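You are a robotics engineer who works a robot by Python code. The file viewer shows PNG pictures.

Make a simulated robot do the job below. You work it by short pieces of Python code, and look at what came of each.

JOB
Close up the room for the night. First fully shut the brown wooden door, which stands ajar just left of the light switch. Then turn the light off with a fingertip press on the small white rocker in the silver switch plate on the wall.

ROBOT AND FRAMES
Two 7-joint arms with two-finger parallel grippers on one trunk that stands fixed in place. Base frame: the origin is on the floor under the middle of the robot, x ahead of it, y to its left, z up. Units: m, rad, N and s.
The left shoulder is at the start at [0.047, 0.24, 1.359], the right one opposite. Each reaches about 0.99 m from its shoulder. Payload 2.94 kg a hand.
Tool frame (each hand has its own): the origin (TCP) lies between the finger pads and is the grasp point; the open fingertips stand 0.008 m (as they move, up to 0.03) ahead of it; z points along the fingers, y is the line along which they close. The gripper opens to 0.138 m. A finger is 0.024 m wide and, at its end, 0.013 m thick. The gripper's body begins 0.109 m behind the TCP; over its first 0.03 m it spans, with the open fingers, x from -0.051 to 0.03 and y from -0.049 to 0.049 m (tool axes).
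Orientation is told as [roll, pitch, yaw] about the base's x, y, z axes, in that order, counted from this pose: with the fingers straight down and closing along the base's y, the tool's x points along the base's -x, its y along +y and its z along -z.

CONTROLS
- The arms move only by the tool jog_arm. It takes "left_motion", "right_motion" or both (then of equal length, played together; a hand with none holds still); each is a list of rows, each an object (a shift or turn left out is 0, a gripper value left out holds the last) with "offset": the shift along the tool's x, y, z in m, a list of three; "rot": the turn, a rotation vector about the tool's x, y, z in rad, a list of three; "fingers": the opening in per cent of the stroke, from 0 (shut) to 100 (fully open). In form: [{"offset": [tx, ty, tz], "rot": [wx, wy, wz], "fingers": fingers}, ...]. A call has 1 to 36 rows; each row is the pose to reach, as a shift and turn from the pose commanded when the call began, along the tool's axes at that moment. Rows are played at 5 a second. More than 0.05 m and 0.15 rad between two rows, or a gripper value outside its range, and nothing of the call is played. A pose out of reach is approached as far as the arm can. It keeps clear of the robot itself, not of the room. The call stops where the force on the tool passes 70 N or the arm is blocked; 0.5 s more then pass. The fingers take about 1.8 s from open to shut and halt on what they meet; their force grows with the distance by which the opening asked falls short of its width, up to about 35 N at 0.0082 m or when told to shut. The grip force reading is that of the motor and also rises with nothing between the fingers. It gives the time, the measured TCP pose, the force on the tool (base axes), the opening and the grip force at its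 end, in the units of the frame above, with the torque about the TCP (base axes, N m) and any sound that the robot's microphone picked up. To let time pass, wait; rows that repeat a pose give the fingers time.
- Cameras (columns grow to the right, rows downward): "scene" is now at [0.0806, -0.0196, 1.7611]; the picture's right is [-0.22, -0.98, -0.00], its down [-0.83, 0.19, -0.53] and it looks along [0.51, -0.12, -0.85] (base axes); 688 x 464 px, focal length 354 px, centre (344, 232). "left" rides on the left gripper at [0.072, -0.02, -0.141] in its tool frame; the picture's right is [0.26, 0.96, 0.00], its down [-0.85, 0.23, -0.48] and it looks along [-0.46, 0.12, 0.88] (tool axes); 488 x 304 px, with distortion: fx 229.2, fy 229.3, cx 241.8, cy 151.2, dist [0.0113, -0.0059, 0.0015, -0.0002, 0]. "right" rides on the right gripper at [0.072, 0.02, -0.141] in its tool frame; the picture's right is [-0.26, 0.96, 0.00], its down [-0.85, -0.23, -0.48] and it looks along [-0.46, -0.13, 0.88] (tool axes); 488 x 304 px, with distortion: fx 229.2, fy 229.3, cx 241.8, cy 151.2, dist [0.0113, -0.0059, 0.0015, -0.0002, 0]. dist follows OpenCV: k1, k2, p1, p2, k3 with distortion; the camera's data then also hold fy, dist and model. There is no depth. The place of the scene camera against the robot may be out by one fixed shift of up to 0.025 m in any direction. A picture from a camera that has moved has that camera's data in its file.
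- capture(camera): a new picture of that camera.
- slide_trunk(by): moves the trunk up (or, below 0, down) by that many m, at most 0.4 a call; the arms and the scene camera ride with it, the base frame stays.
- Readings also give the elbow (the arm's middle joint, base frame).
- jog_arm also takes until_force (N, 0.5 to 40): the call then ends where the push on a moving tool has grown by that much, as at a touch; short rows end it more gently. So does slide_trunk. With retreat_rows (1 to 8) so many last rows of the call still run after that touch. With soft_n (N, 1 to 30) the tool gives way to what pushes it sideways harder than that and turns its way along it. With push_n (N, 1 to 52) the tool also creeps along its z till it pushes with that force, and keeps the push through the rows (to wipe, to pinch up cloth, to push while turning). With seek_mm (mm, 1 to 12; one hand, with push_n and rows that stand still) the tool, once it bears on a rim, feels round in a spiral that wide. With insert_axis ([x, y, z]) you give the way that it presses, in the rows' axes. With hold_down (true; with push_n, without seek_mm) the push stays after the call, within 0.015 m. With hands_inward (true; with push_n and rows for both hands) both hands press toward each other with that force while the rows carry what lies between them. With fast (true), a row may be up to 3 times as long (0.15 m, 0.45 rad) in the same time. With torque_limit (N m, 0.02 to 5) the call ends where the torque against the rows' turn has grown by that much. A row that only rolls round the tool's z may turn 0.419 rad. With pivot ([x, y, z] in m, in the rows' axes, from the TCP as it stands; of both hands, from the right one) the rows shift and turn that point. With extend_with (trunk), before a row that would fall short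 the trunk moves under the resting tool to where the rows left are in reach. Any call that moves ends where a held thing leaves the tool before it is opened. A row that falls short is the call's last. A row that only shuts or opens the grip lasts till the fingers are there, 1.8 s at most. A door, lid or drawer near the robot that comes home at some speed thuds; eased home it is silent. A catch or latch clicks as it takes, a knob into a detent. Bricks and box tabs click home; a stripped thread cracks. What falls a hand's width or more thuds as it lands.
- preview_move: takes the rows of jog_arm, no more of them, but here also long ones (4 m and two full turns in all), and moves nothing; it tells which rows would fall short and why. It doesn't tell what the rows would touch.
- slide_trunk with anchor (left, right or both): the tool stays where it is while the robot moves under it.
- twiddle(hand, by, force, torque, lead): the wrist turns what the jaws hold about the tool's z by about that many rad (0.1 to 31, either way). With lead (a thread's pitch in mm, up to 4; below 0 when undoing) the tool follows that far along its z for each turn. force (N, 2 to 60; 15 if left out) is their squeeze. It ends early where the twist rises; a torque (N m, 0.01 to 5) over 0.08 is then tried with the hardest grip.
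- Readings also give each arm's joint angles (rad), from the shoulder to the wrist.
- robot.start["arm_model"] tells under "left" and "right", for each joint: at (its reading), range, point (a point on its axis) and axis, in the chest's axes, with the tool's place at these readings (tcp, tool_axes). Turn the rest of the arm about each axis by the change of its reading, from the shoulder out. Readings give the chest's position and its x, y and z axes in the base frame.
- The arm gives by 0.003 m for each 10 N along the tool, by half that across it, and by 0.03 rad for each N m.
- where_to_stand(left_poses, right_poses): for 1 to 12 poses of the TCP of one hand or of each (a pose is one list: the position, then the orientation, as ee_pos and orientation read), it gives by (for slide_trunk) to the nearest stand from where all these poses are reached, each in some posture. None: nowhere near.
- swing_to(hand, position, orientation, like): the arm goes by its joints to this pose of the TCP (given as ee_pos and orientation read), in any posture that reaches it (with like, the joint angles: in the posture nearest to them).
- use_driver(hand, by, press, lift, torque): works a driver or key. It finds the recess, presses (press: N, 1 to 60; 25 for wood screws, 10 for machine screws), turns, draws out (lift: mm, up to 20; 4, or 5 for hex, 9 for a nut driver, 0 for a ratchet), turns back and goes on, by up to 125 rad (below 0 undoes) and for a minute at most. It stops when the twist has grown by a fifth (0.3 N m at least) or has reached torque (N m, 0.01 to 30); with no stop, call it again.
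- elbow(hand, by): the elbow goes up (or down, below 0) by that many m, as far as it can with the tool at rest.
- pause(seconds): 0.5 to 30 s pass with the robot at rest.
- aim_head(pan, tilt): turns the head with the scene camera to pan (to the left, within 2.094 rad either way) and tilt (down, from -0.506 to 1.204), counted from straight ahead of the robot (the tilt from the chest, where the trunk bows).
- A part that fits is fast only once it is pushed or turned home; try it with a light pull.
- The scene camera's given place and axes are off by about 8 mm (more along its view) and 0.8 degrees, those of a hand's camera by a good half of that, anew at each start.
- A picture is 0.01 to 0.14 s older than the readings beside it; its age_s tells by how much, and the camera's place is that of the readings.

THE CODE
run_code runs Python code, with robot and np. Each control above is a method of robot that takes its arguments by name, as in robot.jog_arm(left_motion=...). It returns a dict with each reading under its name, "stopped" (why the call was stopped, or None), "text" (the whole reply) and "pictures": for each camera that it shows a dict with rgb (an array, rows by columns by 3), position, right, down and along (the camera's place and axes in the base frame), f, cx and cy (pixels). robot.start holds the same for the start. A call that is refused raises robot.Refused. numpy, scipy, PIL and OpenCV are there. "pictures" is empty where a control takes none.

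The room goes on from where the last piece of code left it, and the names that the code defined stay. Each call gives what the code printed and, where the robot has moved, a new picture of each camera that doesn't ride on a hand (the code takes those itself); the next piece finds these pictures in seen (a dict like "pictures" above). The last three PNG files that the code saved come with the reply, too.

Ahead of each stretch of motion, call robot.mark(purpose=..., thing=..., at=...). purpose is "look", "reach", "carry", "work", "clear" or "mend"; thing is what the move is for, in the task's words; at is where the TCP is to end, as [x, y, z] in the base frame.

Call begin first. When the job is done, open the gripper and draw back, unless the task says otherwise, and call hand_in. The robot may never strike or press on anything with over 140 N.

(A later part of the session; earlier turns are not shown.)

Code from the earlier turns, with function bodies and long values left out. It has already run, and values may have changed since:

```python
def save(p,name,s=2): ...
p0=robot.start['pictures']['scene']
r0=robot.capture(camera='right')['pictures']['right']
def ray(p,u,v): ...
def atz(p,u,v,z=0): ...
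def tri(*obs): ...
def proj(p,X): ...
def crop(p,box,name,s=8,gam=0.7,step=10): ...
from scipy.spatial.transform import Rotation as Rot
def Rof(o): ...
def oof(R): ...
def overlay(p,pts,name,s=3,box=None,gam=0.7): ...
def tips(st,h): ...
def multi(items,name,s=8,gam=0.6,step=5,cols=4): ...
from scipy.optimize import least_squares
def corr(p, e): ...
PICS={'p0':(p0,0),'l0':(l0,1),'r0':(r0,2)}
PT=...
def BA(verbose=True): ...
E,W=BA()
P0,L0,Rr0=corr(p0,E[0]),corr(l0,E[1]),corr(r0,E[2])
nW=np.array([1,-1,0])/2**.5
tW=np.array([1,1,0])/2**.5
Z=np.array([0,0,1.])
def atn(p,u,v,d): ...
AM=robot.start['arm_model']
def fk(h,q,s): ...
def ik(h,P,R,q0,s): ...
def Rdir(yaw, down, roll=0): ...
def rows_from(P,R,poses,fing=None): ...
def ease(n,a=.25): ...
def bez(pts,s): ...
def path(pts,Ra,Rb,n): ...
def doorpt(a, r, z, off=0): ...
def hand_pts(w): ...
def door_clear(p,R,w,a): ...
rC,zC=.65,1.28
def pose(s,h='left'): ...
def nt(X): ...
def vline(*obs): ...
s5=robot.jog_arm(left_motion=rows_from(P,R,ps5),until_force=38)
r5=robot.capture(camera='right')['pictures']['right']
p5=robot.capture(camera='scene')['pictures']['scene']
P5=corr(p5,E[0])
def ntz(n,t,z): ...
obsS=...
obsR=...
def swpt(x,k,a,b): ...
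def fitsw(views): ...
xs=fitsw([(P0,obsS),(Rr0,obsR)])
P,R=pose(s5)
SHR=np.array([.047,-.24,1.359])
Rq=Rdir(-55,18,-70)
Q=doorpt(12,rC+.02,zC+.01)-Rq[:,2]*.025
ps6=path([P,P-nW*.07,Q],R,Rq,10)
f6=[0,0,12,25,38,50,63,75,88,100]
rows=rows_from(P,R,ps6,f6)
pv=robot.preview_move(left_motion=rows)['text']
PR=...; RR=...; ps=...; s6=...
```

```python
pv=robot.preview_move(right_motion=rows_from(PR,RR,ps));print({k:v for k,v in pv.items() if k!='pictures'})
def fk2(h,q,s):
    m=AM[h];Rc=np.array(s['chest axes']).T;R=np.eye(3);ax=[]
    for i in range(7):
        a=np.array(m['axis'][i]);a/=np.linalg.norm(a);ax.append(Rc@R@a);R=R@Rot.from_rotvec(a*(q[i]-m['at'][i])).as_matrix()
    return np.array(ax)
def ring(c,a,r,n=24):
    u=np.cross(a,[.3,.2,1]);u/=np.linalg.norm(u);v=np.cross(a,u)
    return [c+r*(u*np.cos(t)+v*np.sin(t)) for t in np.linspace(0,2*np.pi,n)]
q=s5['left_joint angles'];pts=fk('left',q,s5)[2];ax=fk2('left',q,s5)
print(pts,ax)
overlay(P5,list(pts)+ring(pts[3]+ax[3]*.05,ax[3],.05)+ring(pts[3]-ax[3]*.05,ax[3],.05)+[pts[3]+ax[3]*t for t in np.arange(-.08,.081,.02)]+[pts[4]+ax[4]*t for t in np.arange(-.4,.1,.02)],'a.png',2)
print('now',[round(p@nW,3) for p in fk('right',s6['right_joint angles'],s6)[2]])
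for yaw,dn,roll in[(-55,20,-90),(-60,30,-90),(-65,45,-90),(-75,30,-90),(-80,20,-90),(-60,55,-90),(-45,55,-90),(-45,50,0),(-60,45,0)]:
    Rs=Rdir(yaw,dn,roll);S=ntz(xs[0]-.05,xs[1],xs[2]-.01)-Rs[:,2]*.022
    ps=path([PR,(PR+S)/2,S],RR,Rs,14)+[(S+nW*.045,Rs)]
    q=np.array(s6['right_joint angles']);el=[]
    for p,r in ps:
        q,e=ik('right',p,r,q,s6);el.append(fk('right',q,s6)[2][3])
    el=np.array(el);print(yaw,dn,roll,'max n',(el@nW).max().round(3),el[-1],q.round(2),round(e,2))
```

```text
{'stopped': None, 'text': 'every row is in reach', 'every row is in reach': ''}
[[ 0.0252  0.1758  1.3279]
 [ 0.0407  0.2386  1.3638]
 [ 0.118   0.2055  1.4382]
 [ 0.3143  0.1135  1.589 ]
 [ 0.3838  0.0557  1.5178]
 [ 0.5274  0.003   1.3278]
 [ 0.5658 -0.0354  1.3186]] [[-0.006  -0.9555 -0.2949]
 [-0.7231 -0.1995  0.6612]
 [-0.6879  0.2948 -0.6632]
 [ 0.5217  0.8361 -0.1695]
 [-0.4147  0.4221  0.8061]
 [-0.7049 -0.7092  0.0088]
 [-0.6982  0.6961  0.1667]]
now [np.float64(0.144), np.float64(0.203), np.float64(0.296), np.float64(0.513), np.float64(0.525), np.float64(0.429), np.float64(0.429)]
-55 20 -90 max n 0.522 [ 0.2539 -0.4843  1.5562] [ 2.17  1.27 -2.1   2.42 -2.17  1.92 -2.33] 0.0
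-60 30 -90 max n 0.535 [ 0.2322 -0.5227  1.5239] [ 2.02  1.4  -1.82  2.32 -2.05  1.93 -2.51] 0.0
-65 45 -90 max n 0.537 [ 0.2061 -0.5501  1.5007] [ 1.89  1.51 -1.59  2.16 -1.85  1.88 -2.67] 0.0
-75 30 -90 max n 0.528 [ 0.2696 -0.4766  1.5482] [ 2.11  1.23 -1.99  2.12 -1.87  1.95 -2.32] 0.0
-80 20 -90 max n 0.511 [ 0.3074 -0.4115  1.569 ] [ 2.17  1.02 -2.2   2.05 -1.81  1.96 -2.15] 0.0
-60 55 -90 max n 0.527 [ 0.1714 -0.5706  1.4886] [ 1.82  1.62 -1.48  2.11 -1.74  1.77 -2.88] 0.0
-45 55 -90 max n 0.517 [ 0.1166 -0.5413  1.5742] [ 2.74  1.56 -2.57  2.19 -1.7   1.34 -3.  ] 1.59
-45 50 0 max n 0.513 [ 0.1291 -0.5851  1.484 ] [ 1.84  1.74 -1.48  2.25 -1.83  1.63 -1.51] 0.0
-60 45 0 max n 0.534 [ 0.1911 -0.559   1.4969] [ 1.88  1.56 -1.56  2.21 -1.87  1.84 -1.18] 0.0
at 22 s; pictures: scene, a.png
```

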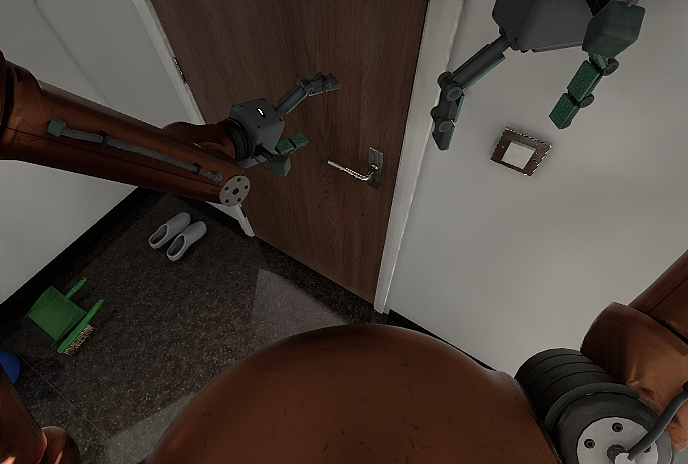

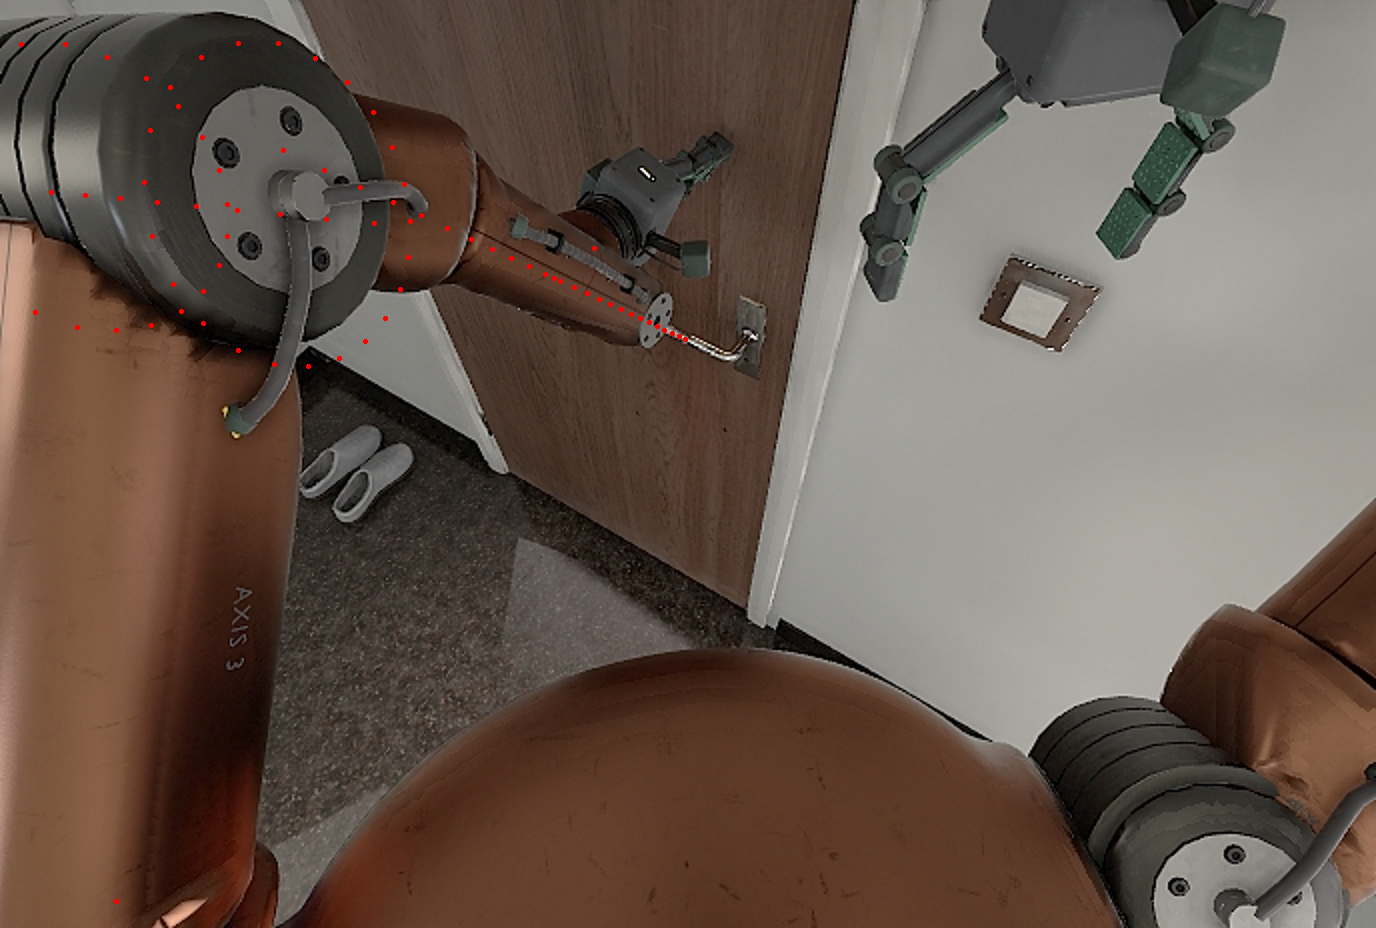

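```python
Rs=Rdir(-60,25,-90);S=ntz(xs[0]-.062,xs[1]+.035,xs[2]+.025)-Rs[:,2]*.021
ps7=path([PR,(PR+S)/2,S],RR,Rs,13);f7=[max(0,100-100*(i+1)/10) for i in range(13)]
prev=(PR,RR)
for i,(p,r) in enumerate(ps7):
    print(i,round(((p+hand_pts(.138*f7[max(i-2,0)]/100)@r.T)@nW).max(),3),round(np.linalg.norm(p-prev[0]),3),round(Rot.from_matrix(prev[1].T@r).magnitude(),3));prev=(p,r)
pv=robot.preview_move(right_motion=rows_from(PR,RR,ps7+[(ntz(xs[0],xs[1],xs[2]-.025)-Rs[:,2]*.021,Rs)]))['text'];print(pv)
if pv.startswith('every'):
    robot.mark(purpose='reach',thing='white rocker of the light switch',at=[float(x) for x in S])
    s7=robot.jog_arm(right_motion=rows_from(PR,RR,ps7,f7));print(s7['text'])
    r7=robot.capture(camera='right')['pictures']['right'];save(r7,'r7.png')
```

```text
0 0.507 0.004 0.022
1 0.511 0.01 0.061
2 0.517 0.017 0.1
3 0.521 0.021 0.125
4 0.536 0.021 0.125
5 0.545 0.021 0.125
6 0.554 0.021 0.125
7 0.563 0.021 0.125
8 0.571 0.021 0.125
9 0.58 0.021 0.125
10 0.586 0.017 0.098
11 0.589 0.01 0.06
12 0.592 0.004 0.021
every row is in reach
clock: 25.3
left_ee_pos: [0.6046, -0.0738, 1.2981]
left_orientation: [-1.233, -0.329, 0.494]
left_ft_force: [-0.2, 0.9, 0.3]
left_moment: [0.0, -0.01, -0.02]
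left_gripper_width: 0.1381
left_grasp_force: 0.0
left_joint angles: [2.494, 0.649, -2.428, 2.147, 2.517, 0.654, 1.168]
left_elbow: [0.2823, 0.2595, 1.6527]
right_ee_pos: [0.4374, -0.3535, 1.2865]
right_orientation: [-1.135, -0.001, 0.52]
right_ft_force: [-0.1, 0.1, -0.7]
right_moment: [-0.03, 0.02, 0.04]
right_gripper_width: 0.0002
right_grasp_force: 24.8
right_joint angles: [2.361, 1.077, -2.124, 2.304, -1.81, 1.848, -2.25]
right_elbow: [0.2607, -0.4144, 1.6155]
right joints allow a turn about the tool's z of: [5.236, -0.698]
trunk travel left (down, up): [-0.5, 0.234]
chest position: [0.0068, -0.0011, 1.3286]
chest axes: [[0.9998, -0.0001, -0.0197], [0.0001, 1.0, 0.0001], [0.0197, -0.0001, 0.9998]]
head pan, tilt: [-0.223, 1.018]
at 25 s; pictures: scene, r7.png
```

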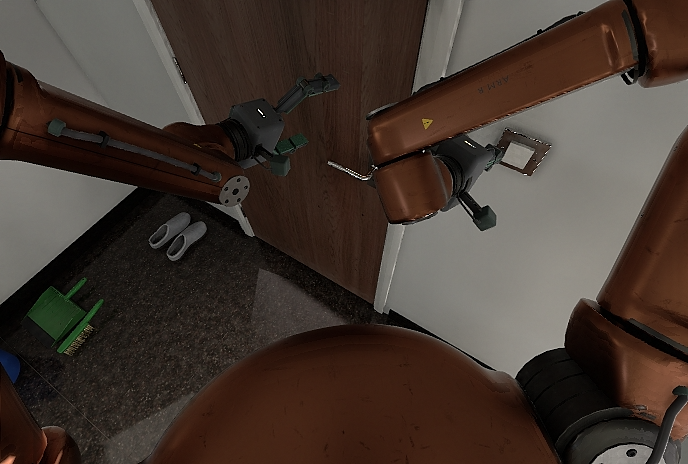

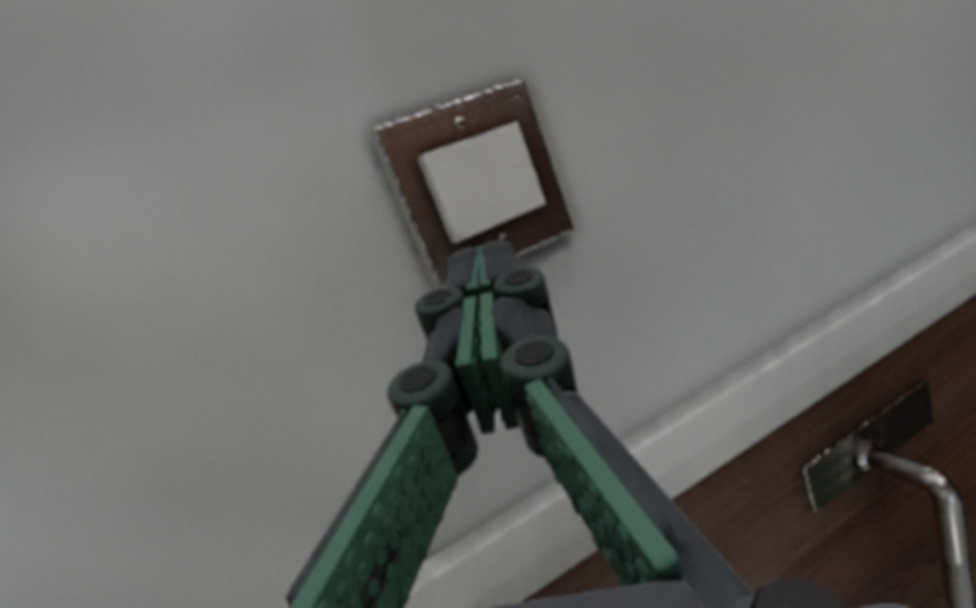

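```python
def avg(cam,n=6):
    ps=[robot.capture(camera=cam)['pictures'][cam] for _ in range(n)];q=dict(ps[-1]);q['rgb']=np.mean([p['rgb'] for p in ps],0);return q
r7a=avg('right',4);p7=seen['scene']
crop(r7a,(180,32,295,152),'a.png',9,0.7,5)
crop(p7,(480,115,565,190),'b.png',12,step=5)
R7=corr(r7a,E[2]);P7=corr(p7,E[0])
for k in('pl','rk','rb'):
    print(k,{(a,b):proj(R7,swpt(xs,k,a,b)).round(1).tolist() for a in(1,-1) for b in(1,-1)})
print(nt(R7['position']),nt(P7['position']),nt(Rr0['position']))
```

```text
pl {(1, 1): [213.5, 144.3], (1, -1): [279.4, 115.0], (-1, 1): [179.8, 64.8], (-1, -1): [253.8, 40.2]}
rk {(1, 1): [222.7, 120.8], (1, -1): [264.1, 103.5], (-1, 1): [205.0, 77.2], (-1, -1): [249.2, 61.3]}
rb {(1, 1): [221.0, 120.9], (1, -1): [261.0, 104.2], (-1, 1): [203.8, 78.6], (-1, -1): [246.4, 63.3]}
[0.4057 0.0253 1.3316] [0.0615 0.0437 1.7557] [0.3631 0.0207 1.5986]
at 25 s; pictures: a.png, b.png
```

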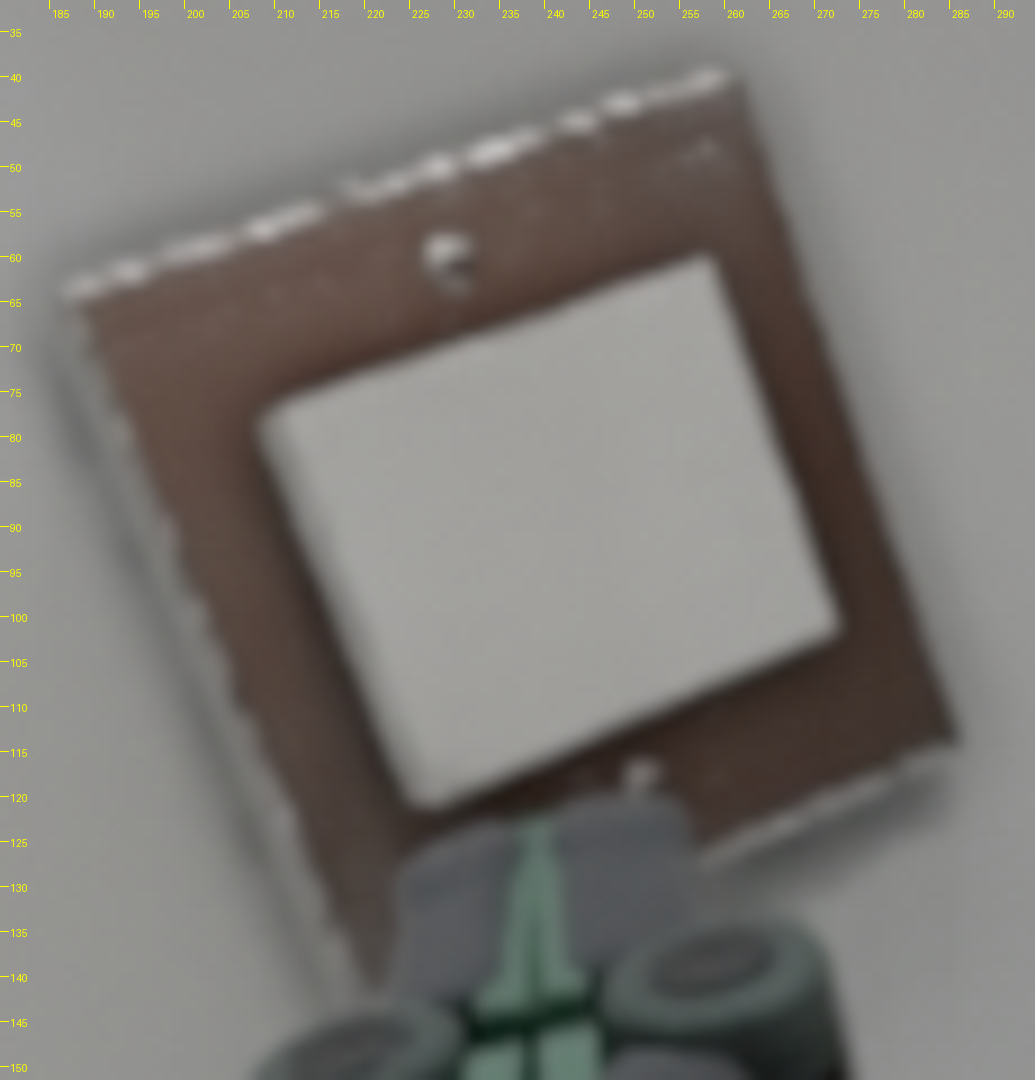

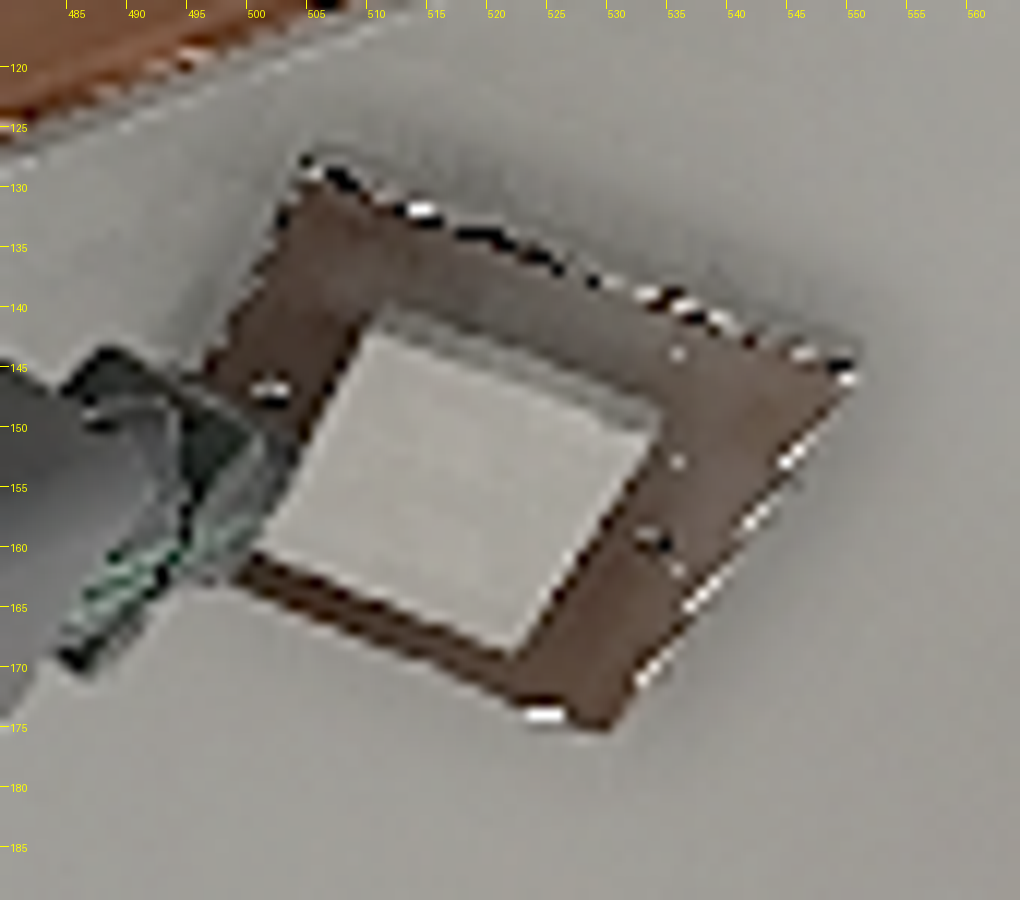

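```python
obs7={'pl':{(1,-1):(286.5,114.7),(-1,-1):(261.5,38.8),(-1,1):(187,63.5)},
      'rk':{(1,-1):(273.5,101.8),(-1,-1):(258.5,59.3),(-1,1):(210.7,76.2),(1,1):(227.3,121.7)}}
PICS['r7']=(r7a,2)
PT['plBL'].append(('r7',286.5,114.7));PT['plBR'].append(('r7',261.5,38.8));PT['plTR']=[('p0',551,146),('r7',187,63.5)]
PT['rkBL'].append(('r7',273.5,101.8));PT['rkBR'].append(('r7',258.5,59.3));PT['rkTL'].append(('r7',227.3,121.7));PT['rkTR']=[('p0',533.8,150.7),('r7',210.7,76.2)]
E2,W2=BA(False);print(E2)
for k in W2:
    if k[:2] in('pl','rk','fj'):print(k,nt(W2[k]))
P0b,R0b,R7b=corr(p0,E2[0]),corr(r0,E2[2]),corr(r7a,E2[2])
oS={k:v for k,v in obsS.items() if k!='rb'};oR={k:v for k,v in obsR.items() if k!='rb'}
x2=fitsw([(P0b,oS),(R0b,oR),(R7b,obs7)])
x3=fitsw([(P0b,obsS),(R0b,obsR),(R7b,obs7)])
P,R=pose(s7,'right')
for uv in[(239,122),(224,127),(230,123.5),(254,120)]:
    o,d=ray(R7b,*uv);o=R.T@(o-P);d=R.T@d;print('tip in tool',o+d*(.012-o[0])/d[0])
overlay(corr(p7,E2[0]),[P+R@np.array([a*.012,b*.013,.021]) for a in(-1,1) for b in(-1,0,1)],'a.png',10,(470,120,560,185))
```

```text
[[-0.0044  0.0113  0.0044 -0.0151 -0.0075  0.0042]
 [-0.002  -0.0052  0.0071  0.0007  0.0063  0.0077]
 [-0.002  -0.0018  0.0018  0.0001 -0.0002 -0.0026]]
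fj1 [ 0.6439  0.1662 -0.0001]
fj2 [ 0.6285  0.1989 -0.    ]
fj3 [ 0.6321  0.2476 -0.0001]
plBL [0.6402 0.0617 1.203 ]
plBR [ 0.6397 -0.0214  1.2028]
plTL [0.6366 0.0609 1.2873]
rkBL [0.6339 0.0426 1.2163]
rkBR [ 0.6347 -0.0027  1.2162]
rkTL [0.6276 0.0424 1.273 ]
plTR [ 0.6415 -0.0221  1.2851]
rkTR [ 0.6301 -0.0023  1.271 ]
[0.6395 0.02   1.2443 0.0416 0.0411 0.0225 0.0278 0.0108 0.0055] 1.0019723594006678
[0.6382 0.0201 1.2447 0.0414 0.041  0.0225 0.0268 0.0086 0.0061] 1.1447324837075712
tip in tool [ 0.012  -0.0014  0.0237]
tip in tool [ 0.012  -0.0131  0.0211]
tip in tool [ 0.012  -0.0086  0.0253]
tip in tool [0.012  0.0102 0.02  ]
at 25 s; pictures: a.png
```

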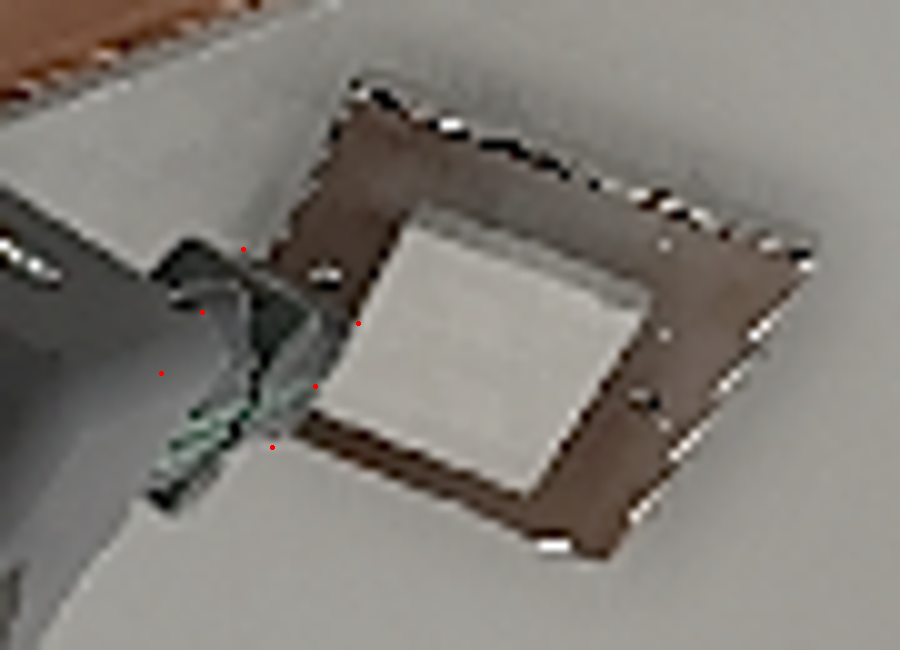

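```python
tipT=np.array([-.008,-.009,.022])
T0=ntz(.630-.014,.024,1.2615)-Rs@tipT
ps8=path([S,T0-nW*.012,T0],Rs,Rs,6)
robot.mark(purpose='reach',thing='white rocker of the light switch',at=[float(x) for x in T0])
s8=robot.jog_arm(right_motion=rows_from(S,Rs,ps8));P,R=pose(s8,'right');print(s8['stopped'],s8['right_ft_force'],nt(P+R@tipT))
r8=robot.capture(camera='right')['pictures']['right'];save(r8,'r8.png')
if s8['stopped'] is None and np.linalg.norm(P-T0)<.004 and np.linalg.norm(s8['right_ft_force'])<3:
    robot.mark(purpose='work',thing='white rocker of the light switch',at=[float(x) for x in T0+nW*.018])
    s9=robot.jog_arm(right_motion=rows_from(T0,Rs,[(T0+nW*.0025*(i+1),Rs) for i in range(14)]),until_force=8);print(s9['text'])
    P,R=pose(s9,'right');print(nt(P+R@tipT))
    r9=robot.capture(camera='right')['pictures']['right'];save(r9,'r9.png')
```

```text
None [-0.7, 0.0, 1.0] [0.6183 0.0247 1.261 ]
clock: 29.2
left_ee_pos: [0.604, -0.0733, 1.2986]
left_orientation: [-1.233, -0.332, 0.494]
left_ft_force: [0.9, -0.4, -0.3]
left_moment: [0.0, 0.0, 0.0]
left_gripper_width: 0.1381
left_grasp_force: 0.0
left_joint angles: [2.494, 0.649, -2.428, 2.147, 2.517, 0.654, 1.168]
left_elbow: [0.2807, 0.2571, 1.6538]
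right_ee_pos: [0.4447, -0.4122, 1.2626]
right_orientation: [-1.127, 0.004, 0.521]
right_ft_force: [-2.9, 2.5, -0.3]
right_moment: [0.02, 0.02, 0.0]
right_gripper_width: 0.0002
right_grasp_force: 25.1
right_joint angles: [2.334, 1.23, -2.231, 2.332, -1.986, 1.794, -2.33]
right_elbow: [0.2383, -0.4638, 1.5916]
right joints allow a turn about the tool's z of: [5.411, -0.698]
trunk travel left (down, up): [-0.5, 0.234]
chest position: [0.007, 0.0005, 1.3286]
chest axes: [[0.9998, -0.0001, -0.0191], [0.0001, 1.0, -0.0003], [0.0191, 0.0003, 0.9998]]
head pan, tilt: [-0.223, 1.018]
heard: click
stopped in row 9 (right hand): the force on the tool changed by as much as was asked; the commanded pose now lies on the row's line, as far along as the tool got
[0.6309 0.0245 1.2612]
at 29 s; pictures: scene, r8.png, r9.png
```

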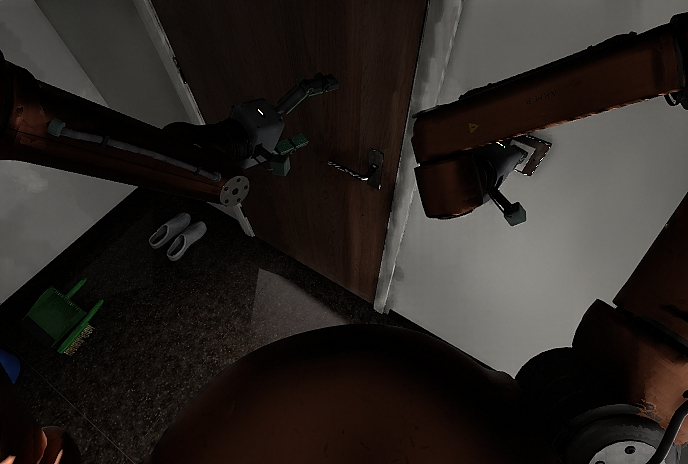

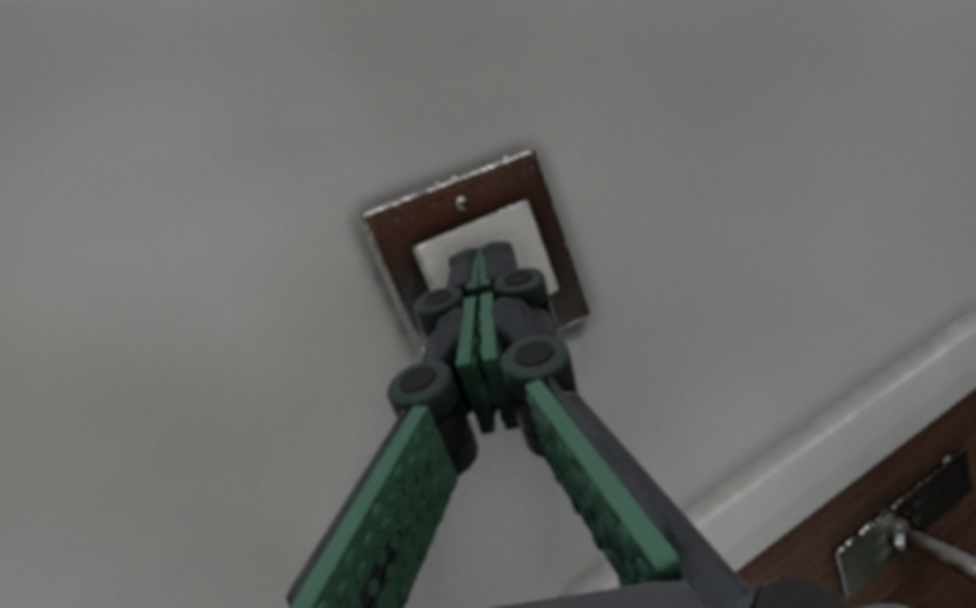

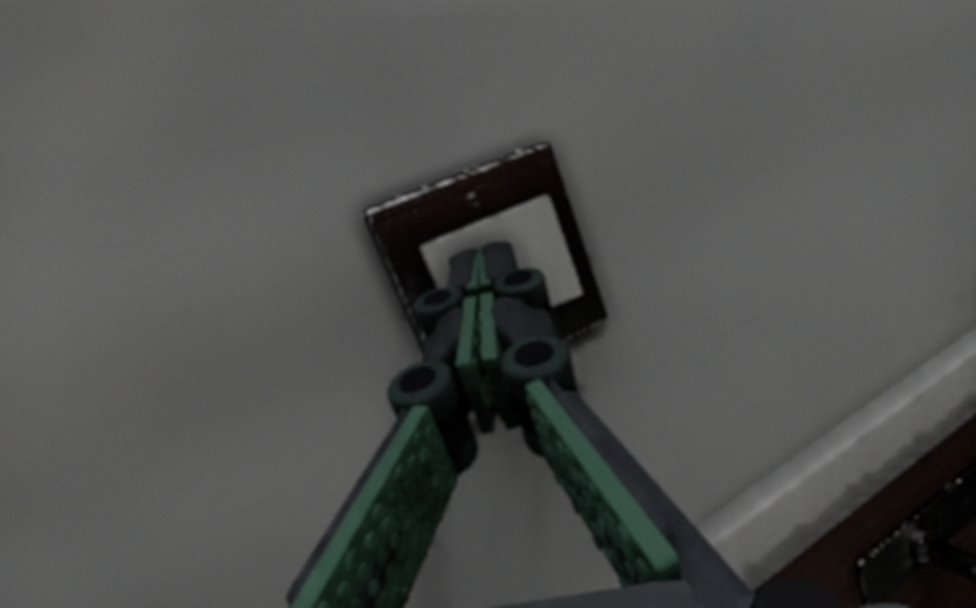

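```python
Q,Rq=ps7[4]
ps10=path([P,P-nW*.04+tW*.012+Z*.012,S,Q],R,Rq,13);f10=[0,0,0,0,11,22,33,44,56,67,78,89,100]
print([round(((p+hand_pts(.138*f/100)@r.T)@nW).max(),3) for (p,r),f in zip(ps10,f10)])
rows=rows_from(P,R,ps10,f10);pv=robot.preview_move(right_motion=rows)['text'];print(pv)
if pv.startswith('every'):
    robot.mark(purpose='clear',thing='white rocker of the light switch',at=[float(x) for x in Q])
    s10=robot.jog_arm(right_motion=rows);print(s10['text'])
    r10=robot.capture(camera='right')['pictures']['right'];save(r10,'r10.png')
    p10=robot.capture(camera='scene')['pictures']['scene'];crop(p10,(0,60,600,380),'a.png',2,0.55,50)
    print(p0['rgb'].mean(),p7['rgb'].mean(),p10['rgb'].mean())
```

```text
[np.float64(0.639), np.float64(0.633), np.float64(0.625), np.float64(0.615), np.float64(0.609), np.float64(0.604), np.float64(0.598), np.float64(0.59), np.float64(0.581), np.float64(0.568), np.float64(0.548), np.float64(0.543), np.float64(0.544)]
every row is in reach
clock: 32.2
left_ee_pos: [0.6044, -0.074, 1.2983]
left_orientation: [-1.232, -0.332, 0.493]
left_ft_force: [0.7, -0.6, -0.9]
left_moment: [-0.01, 0.03, 0.0]
left_gripper_width: 0.1381
left_grasp_force: 0.0
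left_joint angles: [2.496, 0.649, -2.428, 2.147, 2.515, 0.653, 1.168]
left_elbow: [0.2819, 0.2614, 1.6539]
right_ee_pos: [0.374, -0.2918, 1.3944]
right_orientation: [-0.398, -0.08, 0.184]
right_ft_force: [-0.1, -0.6, 1.0]
right_moment: [0.01, 0.02, -0.01]
right_gripper_width: 0.1376
right_grasp_force: 0.1
right_joint angles: [2.553, 1.405, -1.929, 1.976, -1.148, 1.847, -2.445]
right_elbow: [0.1617, -0.4996, 1.6084]
right joints allow a turn about the tool's z of: [5.585, -0.524]
trunk travel left (down, up): [-0.5, 0.234]
chest position: [0.0063, -0.0011, 1.3286]
chest axes: [[0.9998, 0.0, -0.0196], [0.0, 1.0, 0.0004], [0.0196, -0.0004, 0.9998]]
head pan, tilt: [-0.223, 1.018]
61.31046386327185 57.77112570168404 41.55209377506014
at 32 s; pictures: scene, r10.png, a.png
```

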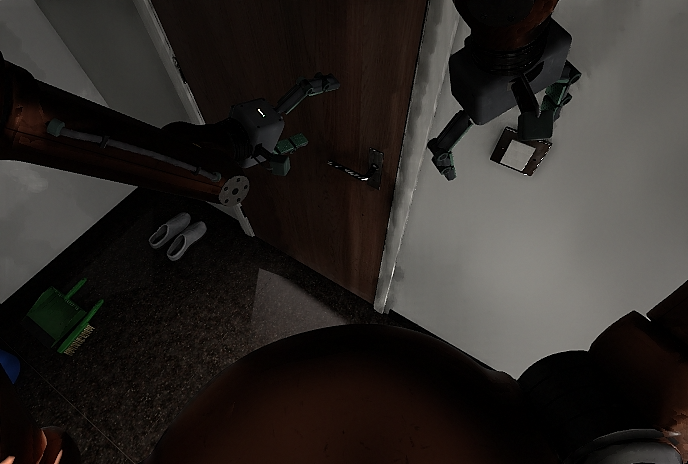

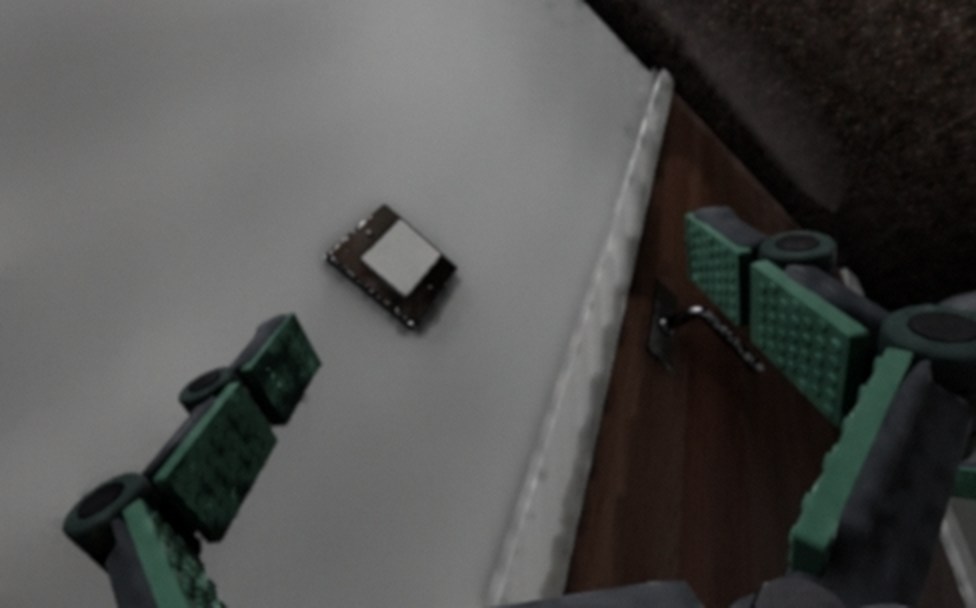

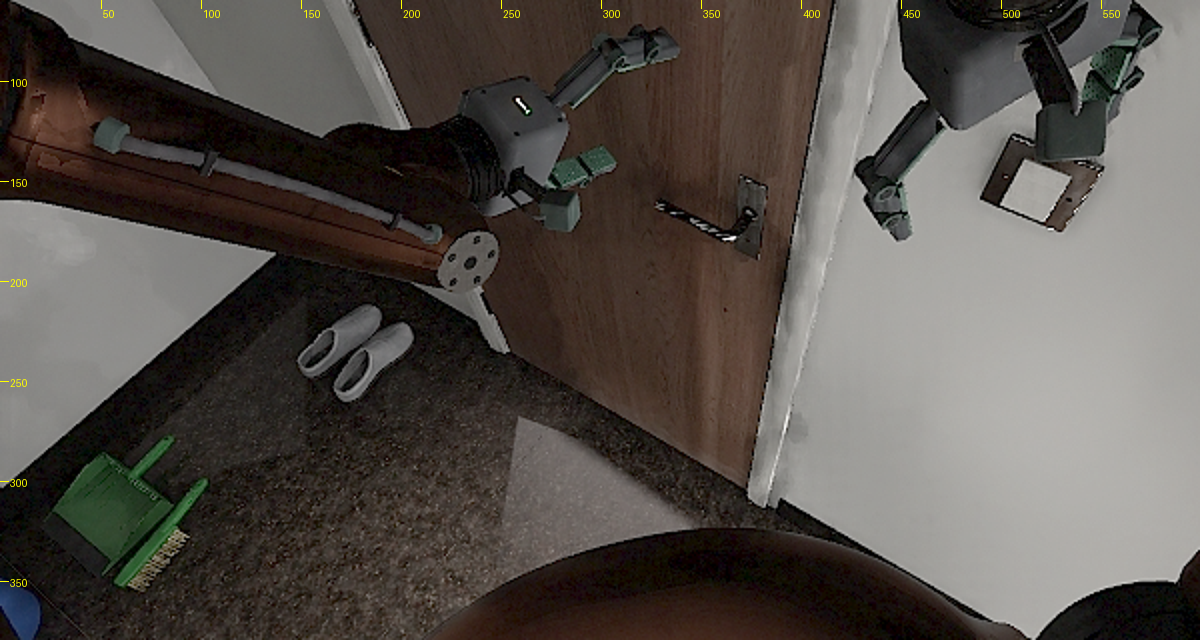

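Request:
hand_in()

```text
Handed in.
```

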